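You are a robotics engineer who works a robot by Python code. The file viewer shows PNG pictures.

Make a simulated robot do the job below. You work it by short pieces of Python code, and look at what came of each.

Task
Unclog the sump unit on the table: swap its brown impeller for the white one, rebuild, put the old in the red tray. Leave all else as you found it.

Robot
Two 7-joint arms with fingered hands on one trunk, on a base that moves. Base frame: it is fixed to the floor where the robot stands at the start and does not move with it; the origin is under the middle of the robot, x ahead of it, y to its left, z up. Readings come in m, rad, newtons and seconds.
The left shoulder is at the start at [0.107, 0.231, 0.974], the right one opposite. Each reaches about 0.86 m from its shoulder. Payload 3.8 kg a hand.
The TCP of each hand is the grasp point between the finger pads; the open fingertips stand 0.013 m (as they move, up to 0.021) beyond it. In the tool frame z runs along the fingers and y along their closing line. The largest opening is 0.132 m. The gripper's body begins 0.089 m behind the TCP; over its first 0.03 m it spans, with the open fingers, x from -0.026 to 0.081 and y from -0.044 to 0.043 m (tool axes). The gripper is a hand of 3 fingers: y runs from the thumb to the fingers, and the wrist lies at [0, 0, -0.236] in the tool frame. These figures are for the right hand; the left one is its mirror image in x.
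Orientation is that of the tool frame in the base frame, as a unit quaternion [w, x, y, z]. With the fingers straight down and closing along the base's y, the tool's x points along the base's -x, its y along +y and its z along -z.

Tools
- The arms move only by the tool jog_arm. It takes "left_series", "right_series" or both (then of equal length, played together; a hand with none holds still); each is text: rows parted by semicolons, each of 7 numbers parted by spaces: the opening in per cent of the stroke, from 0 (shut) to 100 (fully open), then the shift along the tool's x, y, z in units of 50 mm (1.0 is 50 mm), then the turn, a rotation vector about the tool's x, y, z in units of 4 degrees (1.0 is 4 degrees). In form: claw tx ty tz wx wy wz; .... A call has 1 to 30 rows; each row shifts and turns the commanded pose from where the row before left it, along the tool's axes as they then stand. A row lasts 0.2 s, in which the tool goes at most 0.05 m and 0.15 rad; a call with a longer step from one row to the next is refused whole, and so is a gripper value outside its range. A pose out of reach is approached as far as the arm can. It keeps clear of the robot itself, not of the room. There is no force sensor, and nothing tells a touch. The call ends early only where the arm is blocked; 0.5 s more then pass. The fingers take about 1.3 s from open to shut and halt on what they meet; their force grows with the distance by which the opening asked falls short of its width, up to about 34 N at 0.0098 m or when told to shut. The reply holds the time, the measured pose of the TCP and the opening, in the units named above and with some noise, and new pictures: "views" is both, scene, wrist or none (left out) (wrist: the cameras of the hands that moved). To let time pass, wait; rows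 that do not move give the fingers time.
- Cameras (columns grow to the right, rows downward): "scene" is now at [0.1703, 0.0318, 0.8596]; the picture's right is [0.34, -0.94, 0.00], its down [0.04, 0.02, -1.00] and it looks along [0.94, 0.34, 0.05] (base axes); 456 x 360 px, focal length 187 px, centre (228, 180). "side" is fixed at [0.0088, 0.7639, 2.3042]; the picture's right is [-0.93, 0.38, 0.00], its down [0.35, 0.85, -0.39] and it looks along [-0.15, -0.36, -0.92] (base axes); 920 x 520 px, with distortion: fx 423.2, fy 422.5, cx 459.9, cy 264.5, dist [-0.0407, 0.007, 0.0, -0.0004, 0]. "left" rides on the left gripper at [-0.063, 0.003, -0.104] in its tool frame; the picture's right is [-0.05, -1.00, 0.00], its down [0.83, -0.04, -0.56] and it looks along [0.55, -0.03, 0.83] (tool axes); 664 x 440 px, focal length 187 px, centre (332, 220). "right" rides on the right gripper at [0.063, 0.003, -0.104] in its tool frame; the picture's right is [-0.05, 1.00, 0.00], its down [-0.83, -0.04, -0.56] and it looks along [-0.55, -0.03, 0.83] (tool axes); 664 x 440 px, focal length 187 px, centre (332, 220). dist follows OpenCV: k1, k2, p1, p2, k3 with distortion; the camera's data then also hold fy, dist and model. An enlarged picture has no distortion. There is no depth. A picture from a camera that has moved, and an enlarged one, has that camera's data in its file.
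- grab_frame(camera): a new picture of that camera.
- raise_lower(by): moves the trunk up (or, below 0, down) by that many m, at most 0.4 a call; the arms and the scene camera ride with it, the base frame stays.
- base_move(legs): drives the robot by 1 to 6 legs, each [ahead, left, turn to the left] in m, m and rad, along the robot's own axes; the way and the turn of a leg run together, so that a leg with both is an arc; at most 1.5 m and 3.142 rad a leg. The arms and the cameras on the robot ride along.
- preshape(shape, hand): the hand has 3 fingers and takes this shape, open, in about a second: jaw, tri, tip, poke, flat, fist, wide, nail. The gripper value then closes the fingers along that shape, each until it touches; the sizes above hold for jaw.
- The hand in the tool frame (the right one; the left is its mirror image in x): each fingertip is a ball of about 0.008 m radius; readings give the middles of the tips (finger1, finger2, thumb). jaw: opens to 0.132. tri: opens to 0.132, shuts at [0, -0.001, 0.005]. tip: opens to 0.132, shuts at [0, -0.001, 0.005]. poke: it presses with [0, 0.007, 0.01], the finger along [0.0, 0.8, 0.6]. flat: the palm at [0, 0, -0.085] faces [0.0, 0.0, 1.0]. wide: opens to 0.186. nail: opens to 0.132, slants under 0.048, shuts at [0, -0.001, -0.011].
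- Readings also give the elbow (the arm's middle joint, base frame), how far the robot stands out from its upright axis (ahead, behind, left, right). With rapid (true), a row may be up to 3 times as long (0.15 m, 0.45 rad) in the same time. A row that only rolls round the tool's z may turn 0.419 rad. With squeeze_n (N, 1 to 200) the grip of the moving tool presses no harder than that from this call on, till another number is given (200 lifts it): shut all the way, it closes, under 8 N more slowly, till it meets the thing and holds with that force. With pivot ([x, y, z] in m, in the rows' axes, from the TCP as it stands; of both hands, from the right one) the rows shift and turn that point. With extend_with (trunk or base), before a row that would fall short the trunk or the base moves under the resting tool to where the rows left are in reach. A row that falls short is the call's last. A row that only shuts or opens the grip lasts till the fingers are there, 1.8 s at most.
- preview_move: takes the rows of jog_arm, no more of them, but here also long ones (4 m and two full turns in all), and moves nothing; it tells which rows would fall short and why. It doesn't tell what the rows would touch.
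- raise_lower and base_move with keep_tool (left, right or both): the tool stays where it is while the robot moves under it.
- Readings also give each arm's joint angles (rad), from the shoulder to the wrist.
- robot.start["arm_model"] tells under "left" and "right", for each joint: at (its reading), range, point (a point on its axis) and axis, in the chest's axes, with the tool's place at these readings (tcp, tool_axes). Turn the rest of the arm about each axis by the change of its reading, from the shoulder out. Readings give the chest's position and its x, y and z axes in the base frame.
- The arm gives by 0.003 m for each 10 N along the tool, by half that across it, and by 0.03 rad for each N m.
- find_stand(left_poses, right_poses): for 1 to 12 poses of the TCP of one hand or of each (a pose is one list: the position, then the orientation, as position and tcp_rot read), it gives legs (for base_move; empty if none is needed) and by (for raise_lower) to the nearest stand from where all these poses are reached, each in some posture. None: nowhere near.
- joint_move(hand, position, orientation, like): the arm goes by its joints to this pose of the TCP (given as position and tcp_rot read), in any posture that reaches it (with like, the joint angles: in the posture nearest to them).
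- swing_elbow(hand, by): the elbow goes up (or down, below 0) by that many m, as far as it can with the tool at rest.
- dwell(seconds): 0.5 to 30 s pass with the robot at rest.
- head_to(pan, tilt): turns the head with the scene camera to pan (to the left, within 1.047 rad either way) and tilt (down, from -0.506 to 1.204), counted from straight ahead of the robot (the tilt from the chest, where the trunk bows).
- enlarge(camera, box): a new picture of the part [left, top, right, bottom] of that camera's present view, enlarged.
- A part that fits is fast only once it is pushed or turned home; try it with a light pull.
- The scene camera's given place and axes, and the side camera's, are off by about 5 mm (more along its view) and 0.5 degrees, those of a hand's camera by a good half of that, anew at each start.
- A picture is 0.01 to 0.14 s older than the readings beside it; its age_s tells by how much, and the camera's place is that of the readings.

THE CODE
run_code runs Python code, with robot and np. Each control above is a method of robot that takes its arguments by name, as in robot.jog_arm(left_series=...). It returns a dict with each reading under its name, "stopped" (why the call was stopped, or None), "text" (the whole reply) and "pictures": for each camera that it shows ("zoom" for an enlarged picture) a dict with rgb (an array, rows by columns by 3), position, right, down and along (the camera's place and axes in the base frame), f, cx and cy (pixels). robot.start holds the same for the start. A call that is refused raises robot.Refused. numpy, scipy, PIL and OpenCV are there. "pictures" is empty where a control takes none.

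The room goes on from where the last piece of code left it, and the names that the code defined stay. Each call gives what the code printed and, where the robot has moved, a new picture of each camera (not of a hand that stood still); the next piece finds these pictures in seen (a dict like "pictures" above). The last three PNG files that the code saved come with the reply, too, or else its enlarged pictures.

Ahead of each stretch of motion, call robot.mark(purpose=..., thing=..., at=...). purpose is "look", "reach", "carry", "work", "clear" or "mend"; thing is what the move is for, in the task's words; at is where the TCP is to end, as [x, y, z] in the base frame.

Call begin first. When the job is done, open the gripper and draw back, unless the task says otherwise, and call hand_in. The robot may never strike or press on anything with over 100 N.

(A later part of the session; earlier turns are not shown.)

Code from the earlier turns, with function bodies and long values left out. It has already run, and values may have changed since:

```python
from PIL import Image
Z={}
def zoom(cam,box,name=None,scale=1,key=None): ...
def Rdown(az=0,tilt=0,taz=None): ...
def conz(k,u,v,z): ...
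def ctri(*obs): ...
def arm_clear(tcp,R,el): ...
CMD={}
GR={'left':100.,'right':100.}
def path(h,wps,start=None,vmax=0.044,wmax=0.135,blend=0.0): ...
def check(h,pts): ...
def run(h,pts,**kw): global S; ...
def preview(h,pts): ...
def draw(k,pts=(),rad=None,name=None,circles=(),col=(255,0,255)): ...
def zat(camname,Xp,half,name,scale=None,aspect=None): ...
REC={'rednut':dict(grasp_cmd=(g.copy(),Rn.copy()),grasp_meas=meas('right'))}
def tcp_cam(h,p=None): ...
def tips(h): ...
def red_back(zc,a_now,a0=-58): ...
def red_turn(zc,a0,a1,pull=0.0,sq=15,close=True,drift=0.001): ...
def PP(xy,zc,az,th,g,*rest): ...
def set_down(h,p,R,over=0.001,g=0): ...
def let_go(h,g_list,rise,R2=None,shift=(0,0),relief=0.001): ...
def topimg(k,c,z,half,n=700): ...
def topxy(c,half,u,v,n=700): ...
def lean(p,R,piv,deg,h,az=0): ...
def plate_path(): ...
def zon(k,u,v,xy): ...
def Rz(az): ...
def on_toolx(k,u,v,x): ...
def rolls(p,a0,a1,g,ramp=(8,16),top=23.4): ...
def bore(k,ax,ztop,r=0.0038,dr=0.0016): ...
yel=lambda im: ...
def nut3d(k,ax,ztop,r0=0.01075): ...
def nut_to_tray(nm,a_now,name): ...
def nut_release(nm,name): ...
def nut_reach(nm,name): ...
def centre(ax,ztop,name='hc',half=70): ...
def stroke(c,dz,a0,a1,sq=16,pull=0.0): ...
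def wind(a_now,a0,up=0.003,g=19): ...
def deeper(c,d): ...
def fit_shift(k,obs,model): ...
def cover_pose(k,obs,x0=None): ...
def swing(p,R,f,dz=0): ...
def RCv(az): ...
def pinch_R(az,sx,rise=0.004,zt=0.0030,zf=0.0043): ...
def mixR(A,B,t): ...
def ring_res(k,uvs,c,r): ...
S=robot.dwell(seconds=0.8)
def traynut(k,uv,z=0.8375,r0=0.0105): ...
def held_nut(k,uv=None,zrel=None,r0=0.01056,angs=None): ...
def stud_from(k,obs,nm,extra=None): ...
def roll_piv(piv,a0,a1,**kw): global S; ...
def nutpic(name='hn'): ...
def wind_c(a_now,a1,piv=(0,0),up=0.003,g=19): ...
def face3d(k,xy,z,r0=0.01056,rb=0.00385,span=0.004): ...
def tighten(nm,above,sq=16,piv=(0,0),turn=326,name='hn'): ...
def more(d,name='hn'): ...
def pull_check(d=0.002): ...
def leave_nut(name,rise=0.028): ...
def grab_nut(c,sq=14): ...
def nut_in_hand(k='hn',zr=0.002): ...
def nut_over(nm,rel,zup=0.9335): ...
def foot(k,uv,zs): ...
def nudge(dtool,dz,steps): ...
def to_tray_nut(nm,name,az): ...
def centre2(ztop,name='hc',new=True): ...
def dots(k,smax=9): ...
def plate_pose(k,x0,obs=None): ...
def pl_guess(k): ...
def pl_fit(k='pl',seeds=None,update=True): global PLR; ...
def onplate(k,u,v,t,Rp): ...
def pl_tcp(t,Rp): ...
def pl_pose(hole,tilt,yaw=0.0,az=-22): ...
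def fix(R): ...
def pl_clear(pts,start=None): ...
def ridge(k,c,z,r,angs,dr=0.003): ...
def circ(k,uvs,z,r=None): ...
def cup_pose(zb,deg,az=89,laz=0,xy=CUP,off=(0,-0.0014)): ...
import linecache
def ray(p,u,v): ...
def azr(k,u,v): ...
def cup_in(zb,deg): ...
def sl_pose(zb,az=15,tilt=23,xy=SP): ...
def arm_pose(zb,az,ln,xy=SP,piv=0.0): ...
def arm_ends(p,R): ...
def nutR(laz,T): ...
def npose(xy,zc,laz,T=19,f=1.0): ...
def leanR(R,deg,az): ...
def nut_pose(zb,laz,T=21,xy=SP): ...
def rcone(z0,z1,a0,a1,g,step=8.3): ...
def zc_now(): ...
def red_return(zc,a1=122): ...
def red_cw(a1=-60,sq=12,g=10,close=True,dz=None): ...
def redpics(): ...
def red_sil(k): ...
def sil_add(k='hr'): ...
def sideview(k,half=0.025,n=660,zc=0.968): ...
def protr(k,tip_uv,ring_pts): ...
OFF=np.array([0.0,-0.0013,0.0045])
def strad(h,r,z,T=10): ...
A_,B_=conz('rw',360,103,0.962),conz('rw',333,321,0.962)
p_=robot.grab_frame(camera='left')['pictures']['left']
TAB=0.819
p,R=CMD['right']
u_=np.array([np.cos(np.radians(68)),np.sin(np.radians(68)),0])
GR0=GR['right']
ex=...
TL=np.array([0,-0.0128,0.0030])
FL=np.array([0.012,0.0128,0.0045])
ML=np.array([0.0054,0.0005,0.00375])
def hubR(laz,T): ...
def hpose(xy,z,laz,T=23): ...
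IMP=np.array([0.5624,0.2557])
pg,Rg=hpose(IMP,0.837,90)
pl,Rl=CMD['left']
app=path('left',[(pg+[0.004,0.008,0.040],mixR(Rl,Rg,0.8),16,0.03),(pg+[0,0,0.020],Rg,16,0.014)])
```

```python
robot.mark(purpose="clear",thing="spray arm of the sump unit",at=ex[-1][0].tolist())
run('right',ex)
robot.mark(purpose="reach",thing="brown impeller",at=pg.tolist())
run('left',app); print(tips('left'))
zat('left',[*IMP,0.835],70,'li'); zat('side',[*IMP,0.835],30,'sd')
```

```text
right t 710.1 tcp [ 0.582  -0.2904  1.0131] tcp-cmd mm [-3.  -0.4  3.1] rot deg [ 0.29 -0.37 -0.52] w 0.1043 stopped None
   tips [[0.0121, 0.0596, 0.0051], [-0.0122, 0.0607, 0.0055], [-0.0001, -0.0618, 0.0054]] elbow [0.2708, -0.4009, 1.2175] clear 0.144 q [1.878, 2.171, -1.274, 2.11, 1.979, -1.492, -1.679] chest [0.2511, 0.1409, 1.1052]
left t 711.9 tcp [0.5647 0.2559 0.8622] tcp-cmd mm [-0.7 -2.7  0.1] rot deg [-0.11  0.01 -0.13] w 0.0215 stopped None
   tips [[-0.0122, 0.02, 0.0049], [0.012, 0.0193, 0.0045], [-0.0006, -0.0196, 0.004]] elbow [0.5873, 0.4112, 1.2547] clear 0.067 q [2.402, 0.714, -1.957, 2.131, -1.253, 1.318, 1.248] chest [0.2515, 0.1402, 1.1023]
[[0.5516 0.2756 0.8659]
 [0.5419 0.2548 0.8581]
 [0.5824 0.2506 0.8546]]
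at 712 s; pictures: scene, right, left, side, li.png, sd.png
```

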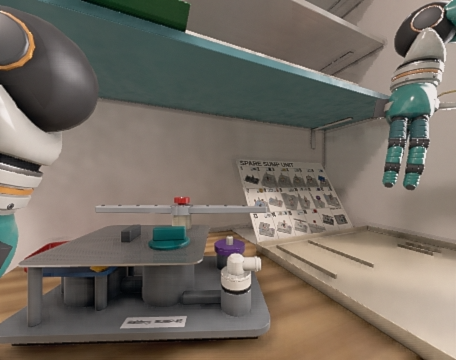

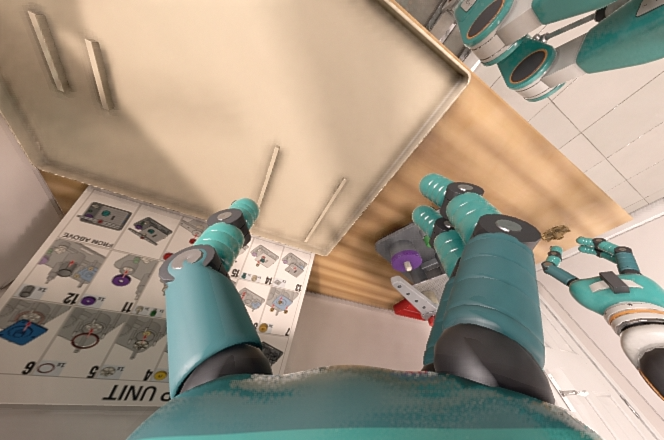

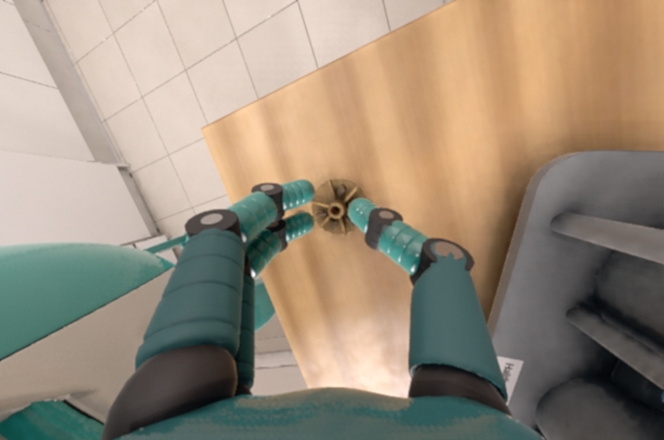

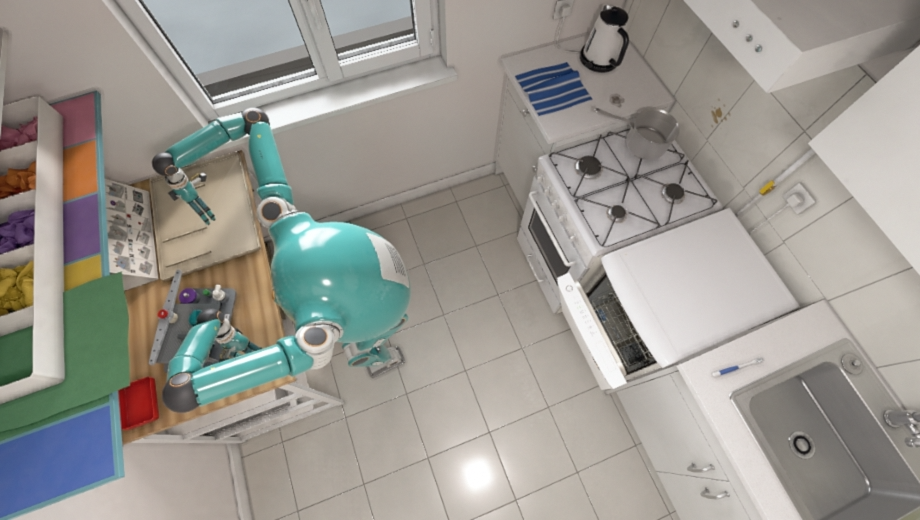

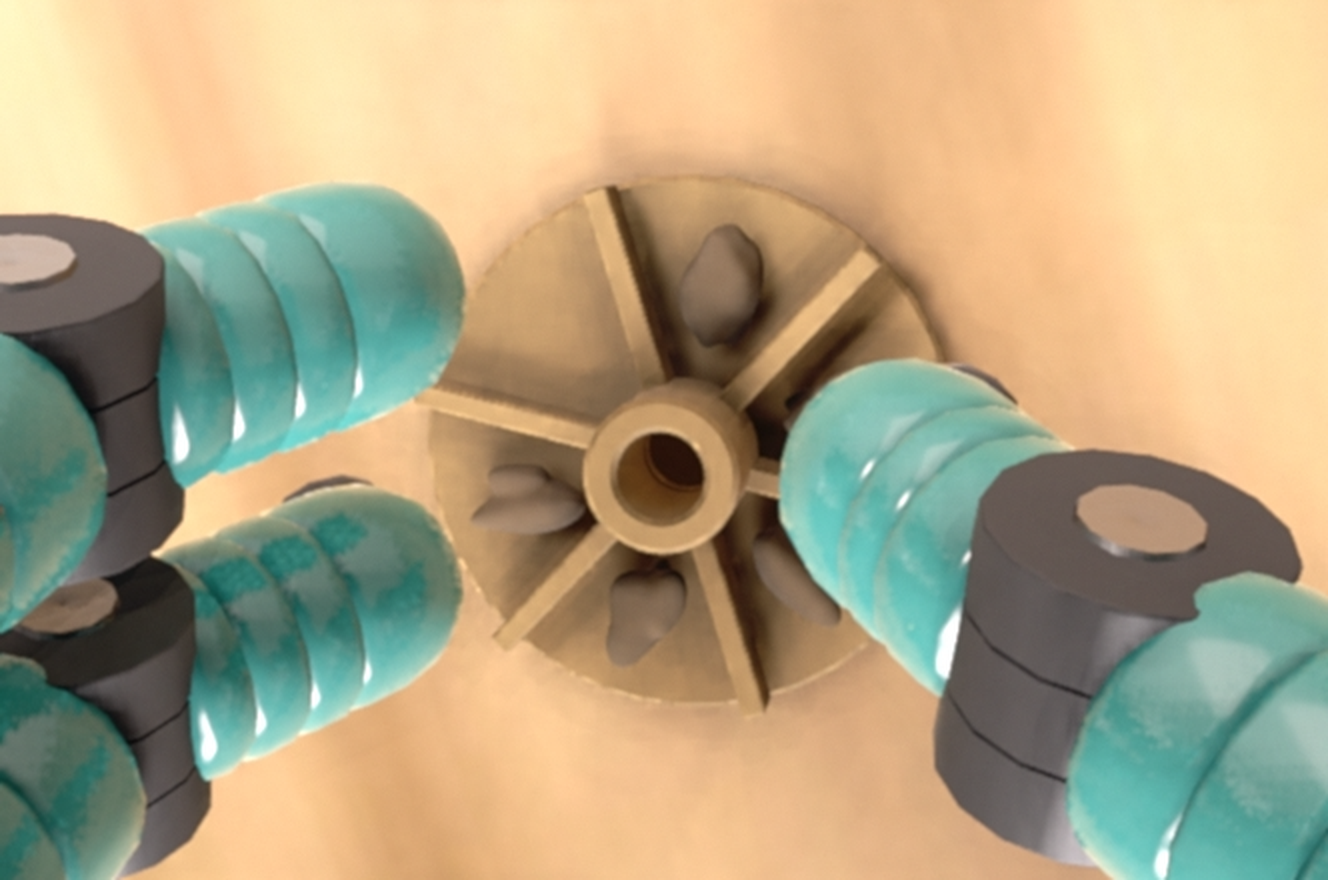

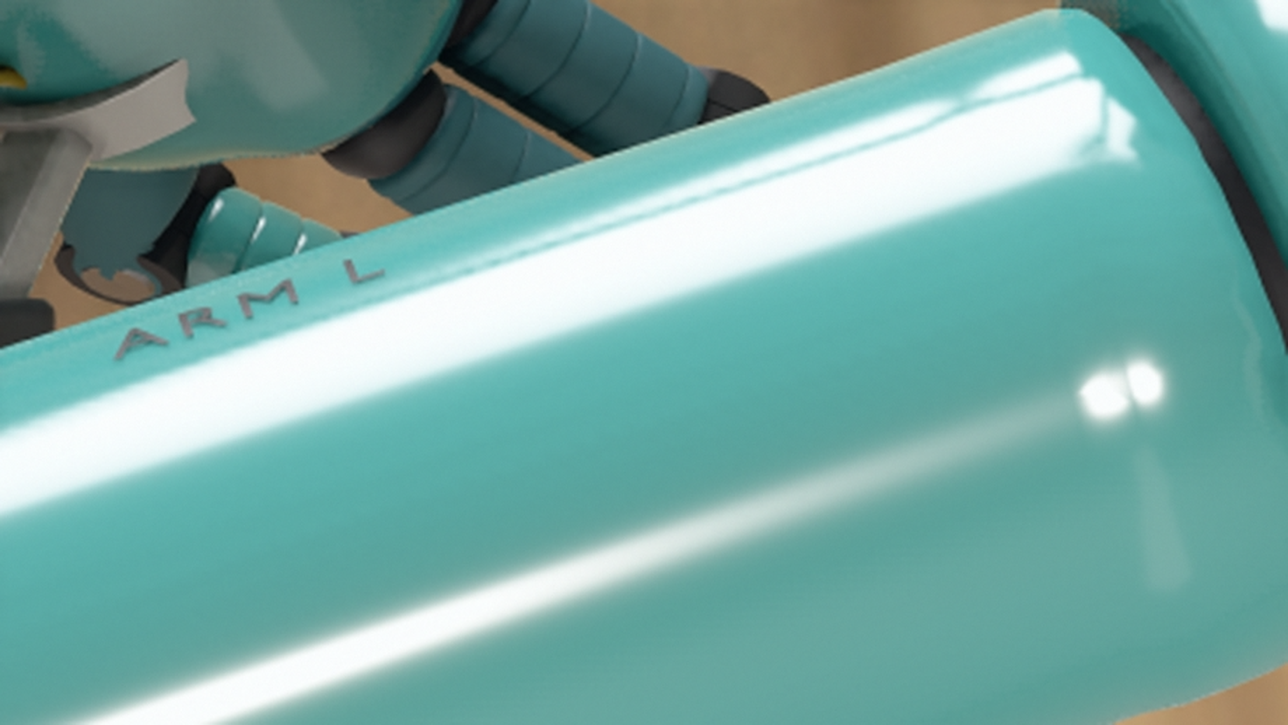

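```python
for z in (0.838,0.840,0.842):
    print(z,circ('li',[(584,478),(606,423),(661,401),(716,423),(738,478),(716,532),(661,555),(606,532)],z)[:2])
print('disc',circ('li',[(430,440),(470,295),(560,212),(700,176),(820,207),(925,310),(870,645),(790,688),(680,702),(560,670),(460,560)],0.8215))
print(ctri(('li',661,478),('lw',334,224.8)))
for a,b in [((598,190),(752,712)),((420,395),(775,485)),((870,258),(505,640))]:
    v=conz('li',*a,0.832)-conz('li',*b,0.832); print('vane az',np.degrees(np.arctan2(v[1],v[0])))
zat('right',[*IMP,0.845],35,'ri'); draw('ri',tips('left'),0.008,circles=[((*IMP,0.840),0.0068),((*IMP,0.8215),0.0245)])
```

```text
0.838 (array([0.5618, 0.2529, 0.838 ]), np.float64(0.006439051484719683))
0.84 (array([0.5623, 0.2531, 0.84  ]), np.float64(0.006347782151125721))
0.842 (array([0.5627, 0.2533, 0.842 ]), np.float64(0.006256512817531794))
disc (array([0.5613, 0.2527, 0.8215]), np.float64(0.02442206496565304), np.float64(0.00037749959818558776))
(array([0.5615, 0.2528, 0.8371]), array([0.0001, 0.0001]))
vane az 87.25229651364386
vane az 147.91434054079477
vane az 27.698287839547593
at 712 s; pictures: ri.png
```

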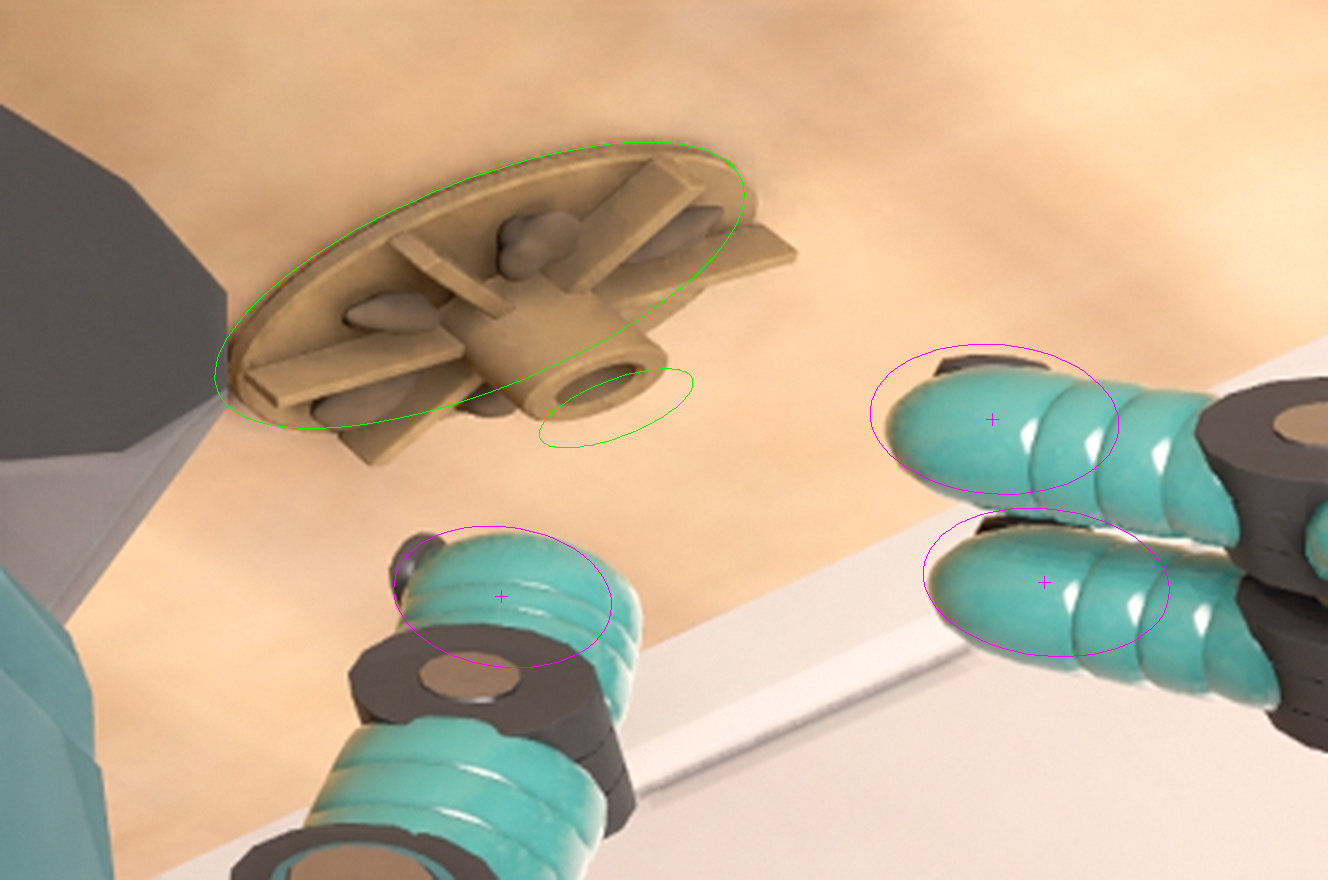

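```python
IMP=np.array([0.5614,0.2528]); pt,Rt=tcp_cam('left'); p,R=CMD['left']
d_=np.r_[IMP,0.8342]-(pt+Rt@ML); print(d_); d_[:2]*=0.8
pg=p+d_
run('left',[(pg+[0,0,0.011],R,14),(pg+[0,0,0.004],R,11),(pg,R,11)]); print(tips('left'))
zat('left',[*IMP,0.835],70,'li'); zat('right',[*IMP,0.840],35,'ri')
```

```text
[-0.0003 -0.0002 -0.0229]
left t 713.0 tcp [0.5646 0.2574 0.8404] tcp-cmd mm [-0.5 -1.   1.1] rot deg [-0.04 -0.   -0.18] w 0.014 stopped None
   tips [[-0.0118, 0.0157, 0.005], [0.0119, 0.0143, 0.0059], [0.0008, -0.0142, 0.0029]] elbow [0.5938, 0.4035, 1.2388] clear 0.065 q [2.356, 0.684, -1.979, 2.121, -1.304, 1.29, 1.274] chest [0.2514, 0.1401, 1.1024]
[[0.5552 0.2751 0.843 ]
 [0.5463 0.255  0.834 ]
 [0.5769 0.2525 0.8345]]
at 713 s; pictures: scene, left, side, li.png, ri.png
```

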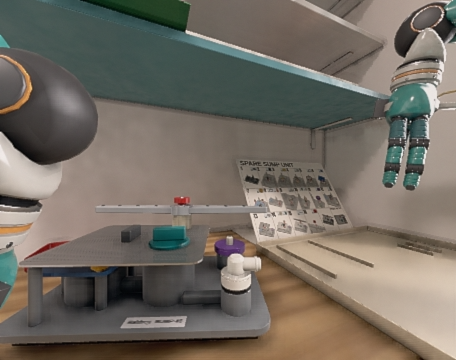

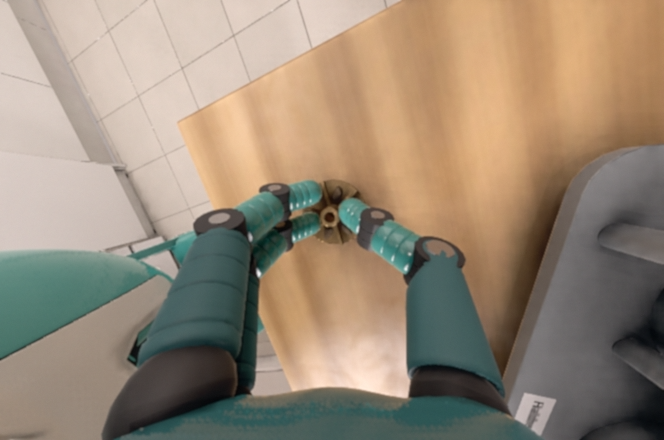

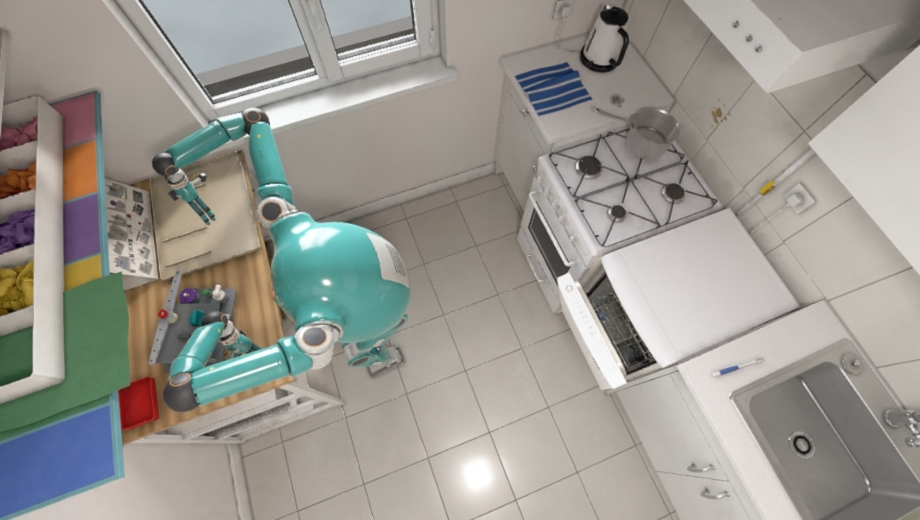

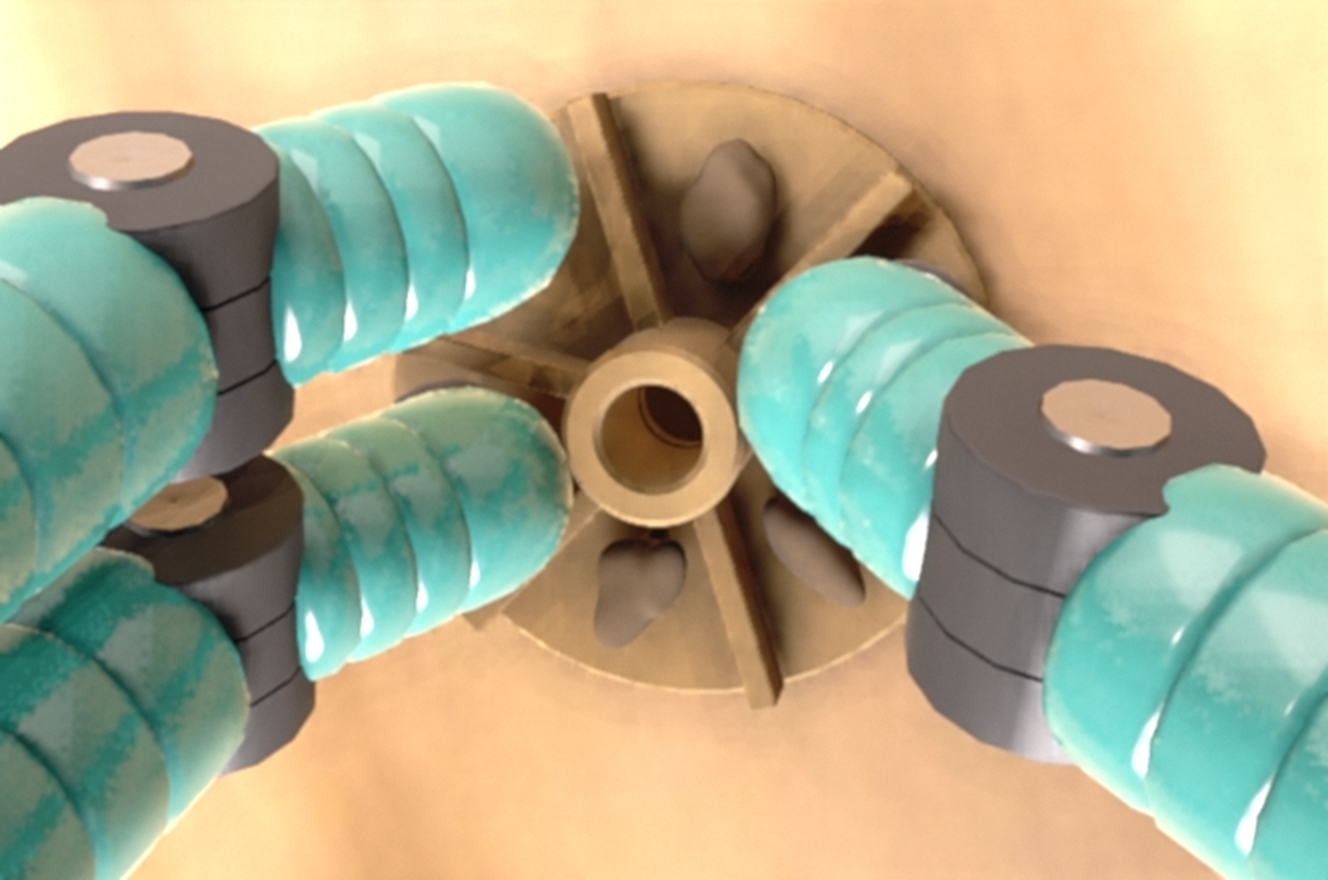

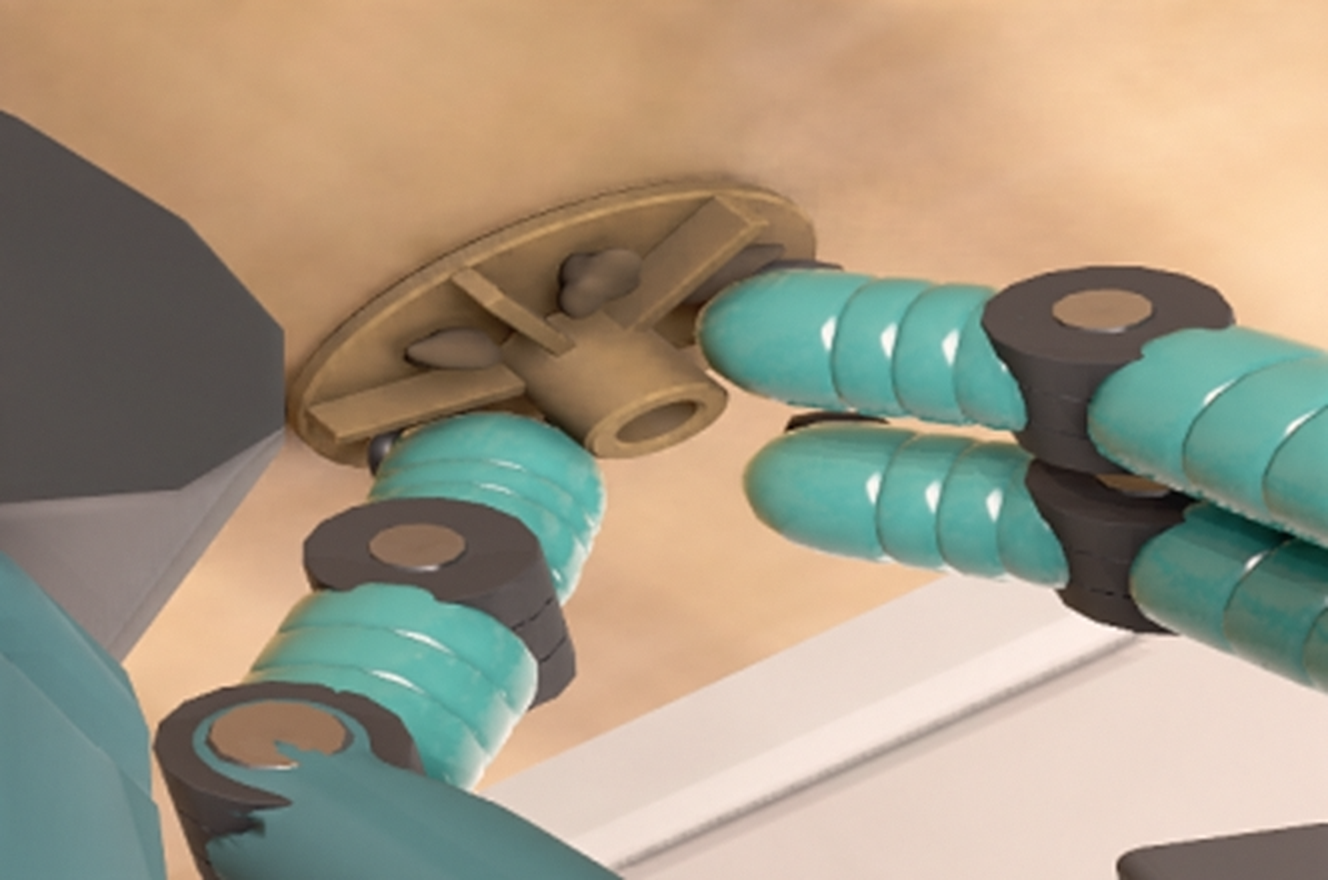

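```python
p,R=CMD['left']; pg=p+[0,-0.0003,-0.001]
run('left',[(pg,R,9),(pg,R,3),(pg,R,3)],squeeze_n=10)
zoom('left',[262,165,402,258],'li0',2)
robot.mark(purpose="carry",thing="brown impeller",at=hpose([0.963,0.25],0.8365,-10)[0].tolist())
run('left',[(pg+[0,0,0.003],R,3),(pg+[0,0,0.007],R,3),(pg+[0,0,0.013],R,3)]); print(tips('left'))
zoom('left',[262,165,402,258],'li',2); zat('right',[*IMP,0.848],35,'ri')
```

```text
left t 713.8 tcp [0.5649 0.257  0.8403] tcp-cmd mm [-0.2 -1.1  2. ] rot deg [-0.07  0.05 -0.18] w 0.0096 stopped None
   tips [[-0.0126, 0.0064, 0.003], [0.0124, 0.0124, 0.004], [0.0002, -0.0099, 0.0023]] elbow [0.5938, 0.4035, 1.2388] clear 0.065 q [2.356, 0.684, -1.979, 2.119, -1.302, 1.29, 1.272] chest [0.2515, 0.14, 1.1023]
left t 714.8 tcp [0.5642 0.257  0.8524] tcp-cmd mm [-0.9 -1.1  1.1] rot deg [ 0.1   0.01 -0.28] w 0.0082 stopped None
   tips [[-0.0119, 0.0092, 0.0038], [0.0127, 0.0115, 0.0046], [0.0003, -0.0111, 0.0036]] elbow [0.5892, 0.4053, 1.2464] clear 0.067 q [2.377, 0.7, -1.963, 2.128, -1.279, 1.307, 1.264] chest [0.2515, 0.1401, 1.1023]
[[0.5608 0.272  0.8548]
 [0.5481 0.2525 0.8463]
 [0.5739 0.254  0.8466]]
at 715 s; pictures: scene, left, side, li0.png, li.png, ri.png
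```

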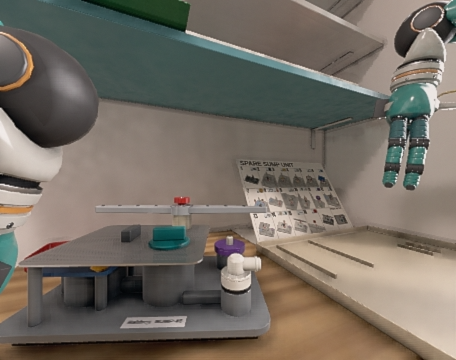

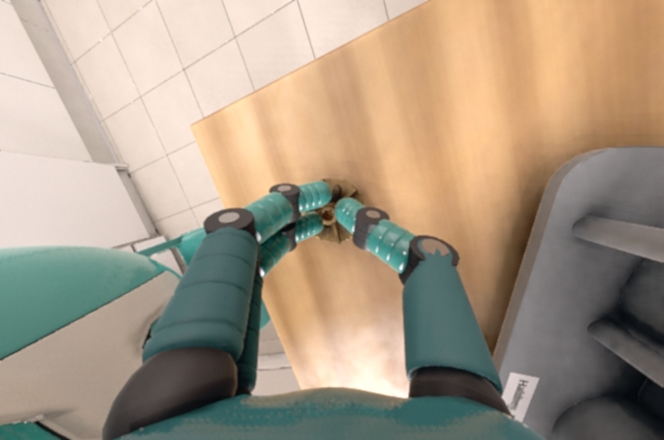

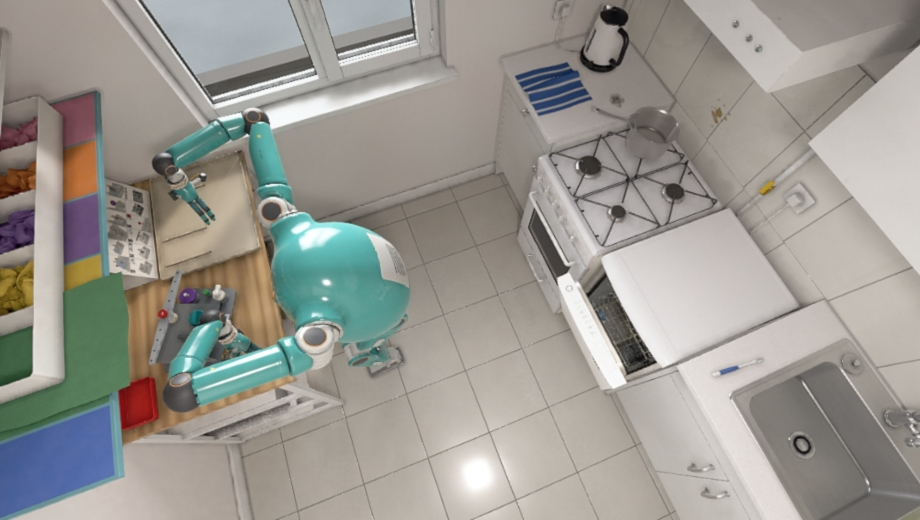

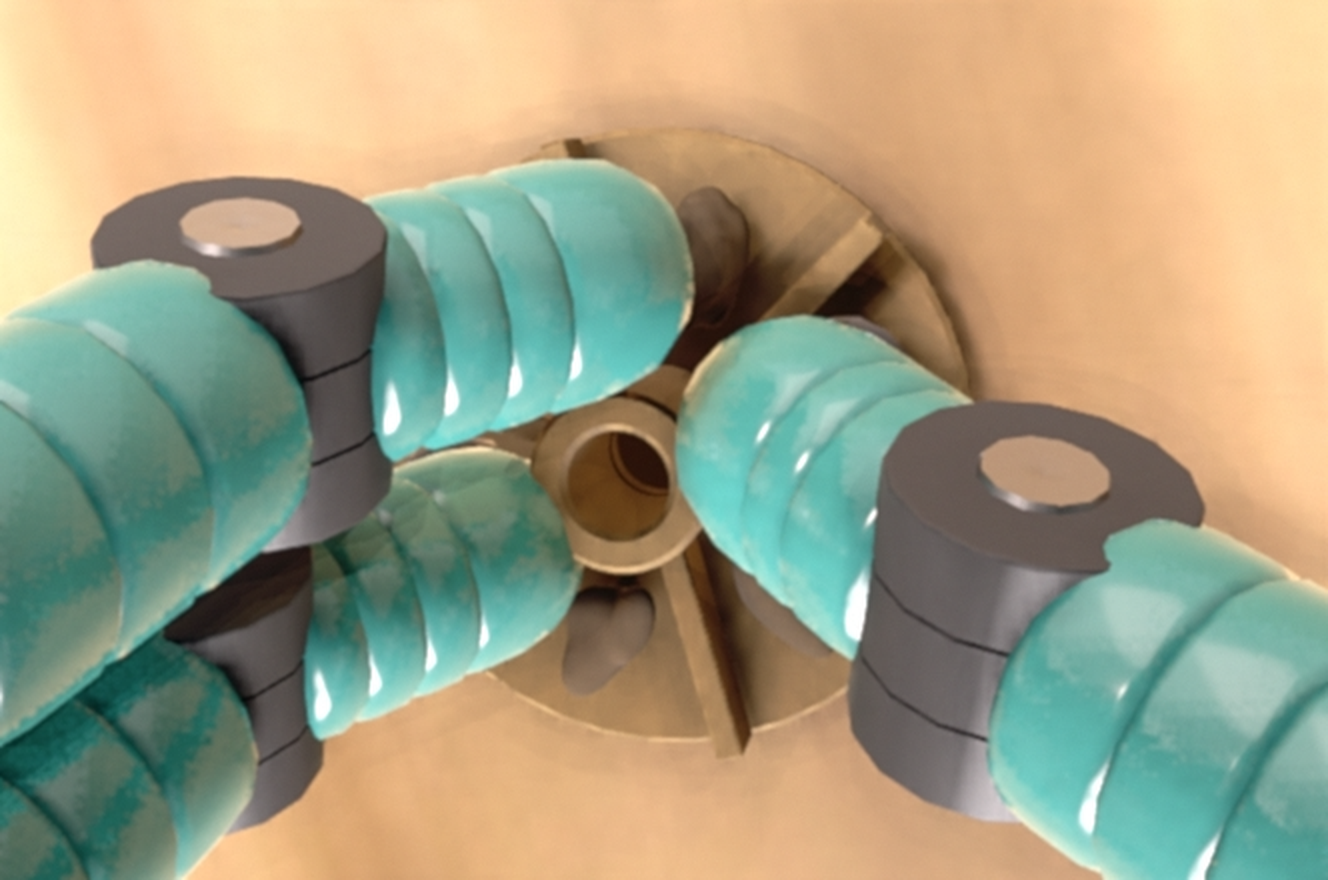

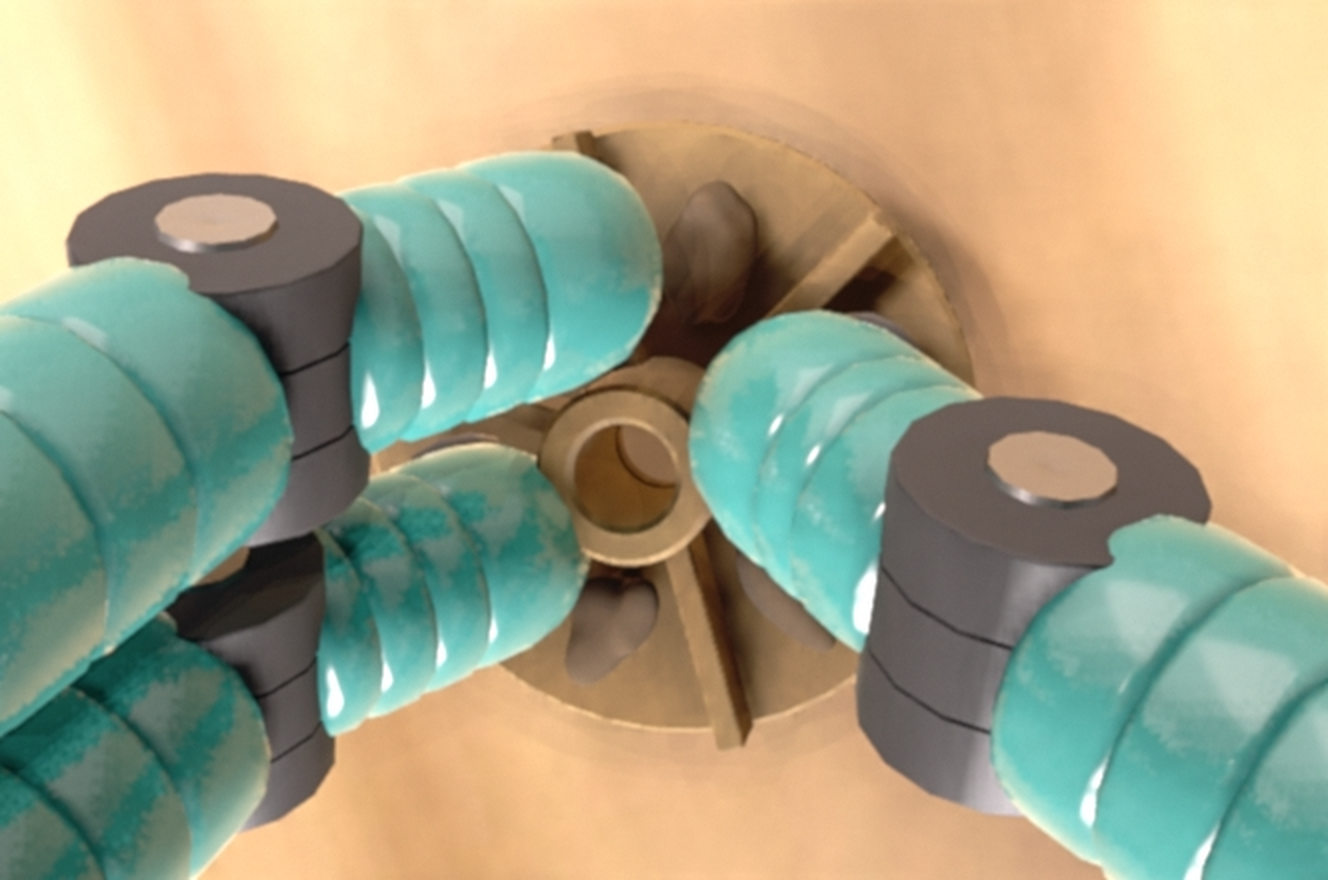

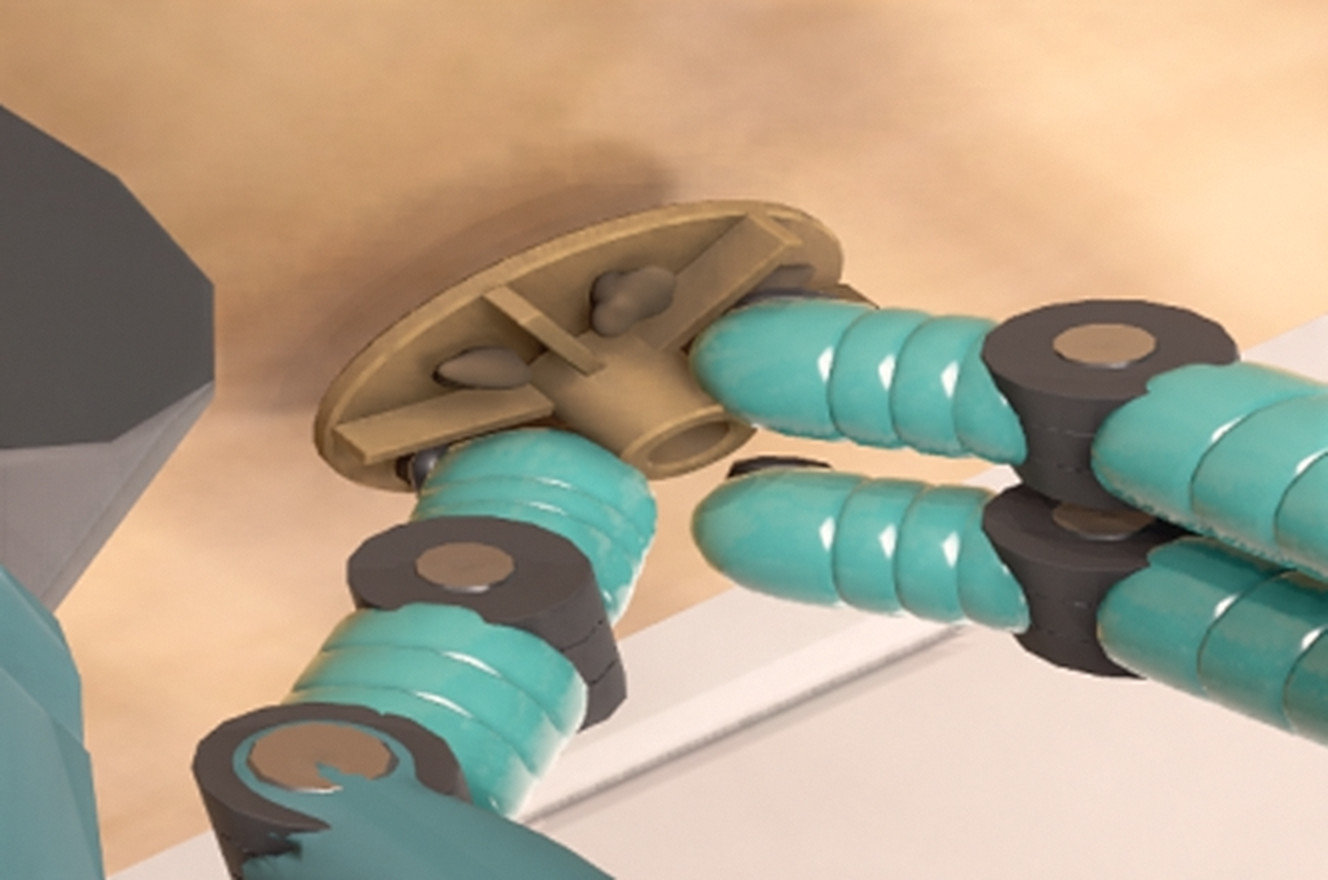

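```python
ua=np.array([np.cos(np.radians(68.4)),np.sin(np.radians(68.4)),0]); va=np.array([ua[1],-ua[0],0])
c1,c2=np.array([0.847,0.1652,0.9195]),np.array([0.6872,0.2286,0.9195])
OBS=[c1+(c2-c1)*a-ua*b for a in np.linspace(0,1,18) for b in np.linspace(0,0.2,11)]
OBS+=[np.array([0.8383,0.1829,0.9595])-ua*b+va*a for a in (-0.012,0.012) for b in np.linspace(0,0.2,21)]
b1,b2=np.array([0.8736,0.1751,0.84]),np.array([0.6894,0.2507,0.84]); OBS+=[b1+(b2-b1)*a-ua*b for a in np.linspace(0,1,20) for b in (0,0.03,0.06)]
OBS=np.array(OBS)
SPH=[((0,0,0.0),0.028),((0,0.02,-0.03),0.035),((0,-0.02,-0.03),0.035),((0,0.018,-0.06),0.04),((0,-0.018,-0.06),0.04),((0,0,-0.10),0.05),((0,0,-0.14),0.05),((0,0,-0.19),0.042),((0,0,-0.236),0.045),((-0.07,0,-0.11),0.025),((0.045,0,-0.11),0.02)]
def hand_clear(p,R): return min((np.linalg.norm(OBS-(p+R@np.array(c)),axis=1).min()-r) for c,r in SPH)
TRAY=np.array([0.966,0.250])
wps=[(*hpose([0.572,0.268],0.866,82),3,0.022),(*hpose([0.625,0.300],0.885,50),3),(*hpose([0.72,0.308],0.892,18),3),(*hpose([0.85,0.285],0.892,-4),3),(*hpose([0.945,0.256],0.888,-10),3,0.035),(*hpose(TRAY,0.872,-10),3,0.018),(*hpose(TRAY,0.846,-10),3,0.014)]
pts=path('left',wps); check('left',pts); preview('left',pts)
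for q_ in pts: print(np.round(q_[0],3),'clear %.3f'%hand_clear(*q_[:2]),'wrist dist %.3f'%np.linalg.norm(q_[0]-0.236*q_[1][:,2]-[0.297,0.372,1.12]))
```

```text
rows 22 shelf clearance 0.060 at row 15 ik err 0.0002 q [ 2.05  0.57 -1.82  0.81 -1.38  0.96 -1.47] elbow [0.62  0.39  1.136]
every row is in reach
left fingertips at the last pose, as now bent (base frame): [[0.984, 0.246, 0.852], [0.968, 0.262, 0.843], [0.964, 0.237, 0.844]]
[0.57  0.264 0.861] clear 0.055 wrist dist 0.346
[0.575 0.27  0.871] clear 0.054 wrist dist 0.341
[0.586 0.276 0.875] clear 0.049 wrist dist 0.337
[0.597 0.282 0.879] clear 0.045 wrist dist 0.333
[0.608 0.288 0.883] clear 0.041 wrist dist 0.329
[0.618 0.294 0.886] clear 0.038 wrist dist 0.324
[0.629 0.3   0.89 ] clear 0.036 wrist dist 0.320
[0.648 0.301 0.892] clear 0.025 wrist dist 0.326
[0.667 0.303 0.893] clear 0.017 wrist dist 0.333
[0.686 0.304 0.894] clear 0.013 wrist dist 0.340
[0.705 0.305 0.896] clear 0.014 wrist dist 0.349
[0.724 0.306 0.897] clear 0.019 wrist dist 0.359
[0.767 0.298 0.897] clear 0.028 wrist dist 0.395
[0.81  0.29  0.897] clear 0.037 wrist dist 0.433
[0.853 0.282 0.897] clear 0.038 wrist dist 0.473
[0.884 0.272 0.896] clear 0.034 wrist dist 0.505
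[0.916 0.262 0.894] clear 0.038 wrist dist 0.537
[0.947 0.253 0.893] clear 0.049 wrist dist 0.569
[0.958 0.25  0.885] clear 0.052 wrist dist 0.581
[0.968 0.247 0.877] clear 0.056 wrist dist 0.592
[0.968 0.247 0.864] clear 0.051 wrist dist 0.592
[0.968 0.247 0.851] clear 0.047 wrist dist 0.593
at 715 s; pictures: scene, side
```

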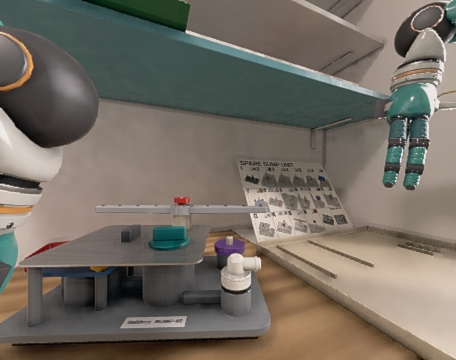

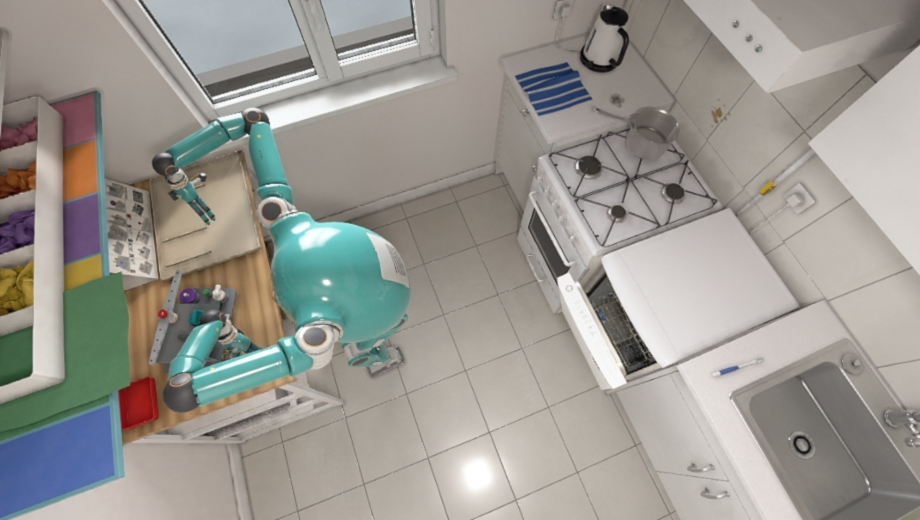

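```python
wps=[(*hpose([0.572,0.269],0.868,82),3,0.022),(*hpose([0.622,0.306],0.893,48),3),(*hpose([0.72,0.315],0.902,14),3),(*hpose([0.85,0.288],0.897,-4),3),(*hpose([0.945,0.256],0.888,-10),3,0.035),(*hpose(TRAY,0.872,-10),3,0.018),(*hpose(TRAY,0.846,-10),3,0.014)]
pts=path('left',wps); check('left',pts); print(min(hand_clear(*q_[:2]) for q_ in pts))
run('left',pts); print(tips('left'))
zoom('left',[202,130,462,302],'li',2); zat('side',[*TRAY,0.835],50,'sd')
```

```text
rows 23 shelf clearance 0.058 at row 16 ik err 0.0002 q [ 2.05  0.57 -1.82  0.81 -1.38  0.96 -1.47] elbow [0.62  0.39  1.136]
0.02175329097069586
left t 719.9 tcp [0.9701 0.2435 0.8512] tcp-cmd mm [ 1.8 -3.1  0. ] rot deg [-0.23  0.04 -0.01] w 0.0063 stopped None
   tips [[-0.0115, 0.0073, 0.0037], [0.0127, 0.0115, 0.0046], [-0.0001, -0.0111, 0.0045]] elbow [0.618, 0.3877, 1.1318] clear 0.103 q [2.018, 0.555, -1.778, 0.78, -1.407, 0.977, -1.485] chest [0.2502, 0.1401, 1.1058]
[[0.9841 0.243  0.8531]
 [0.9683 0.26   0.845 ]
 [0.9661 0.2342 0.8448]]
at 720 s; pictures: scene, left, side, li.png, sd.png
```

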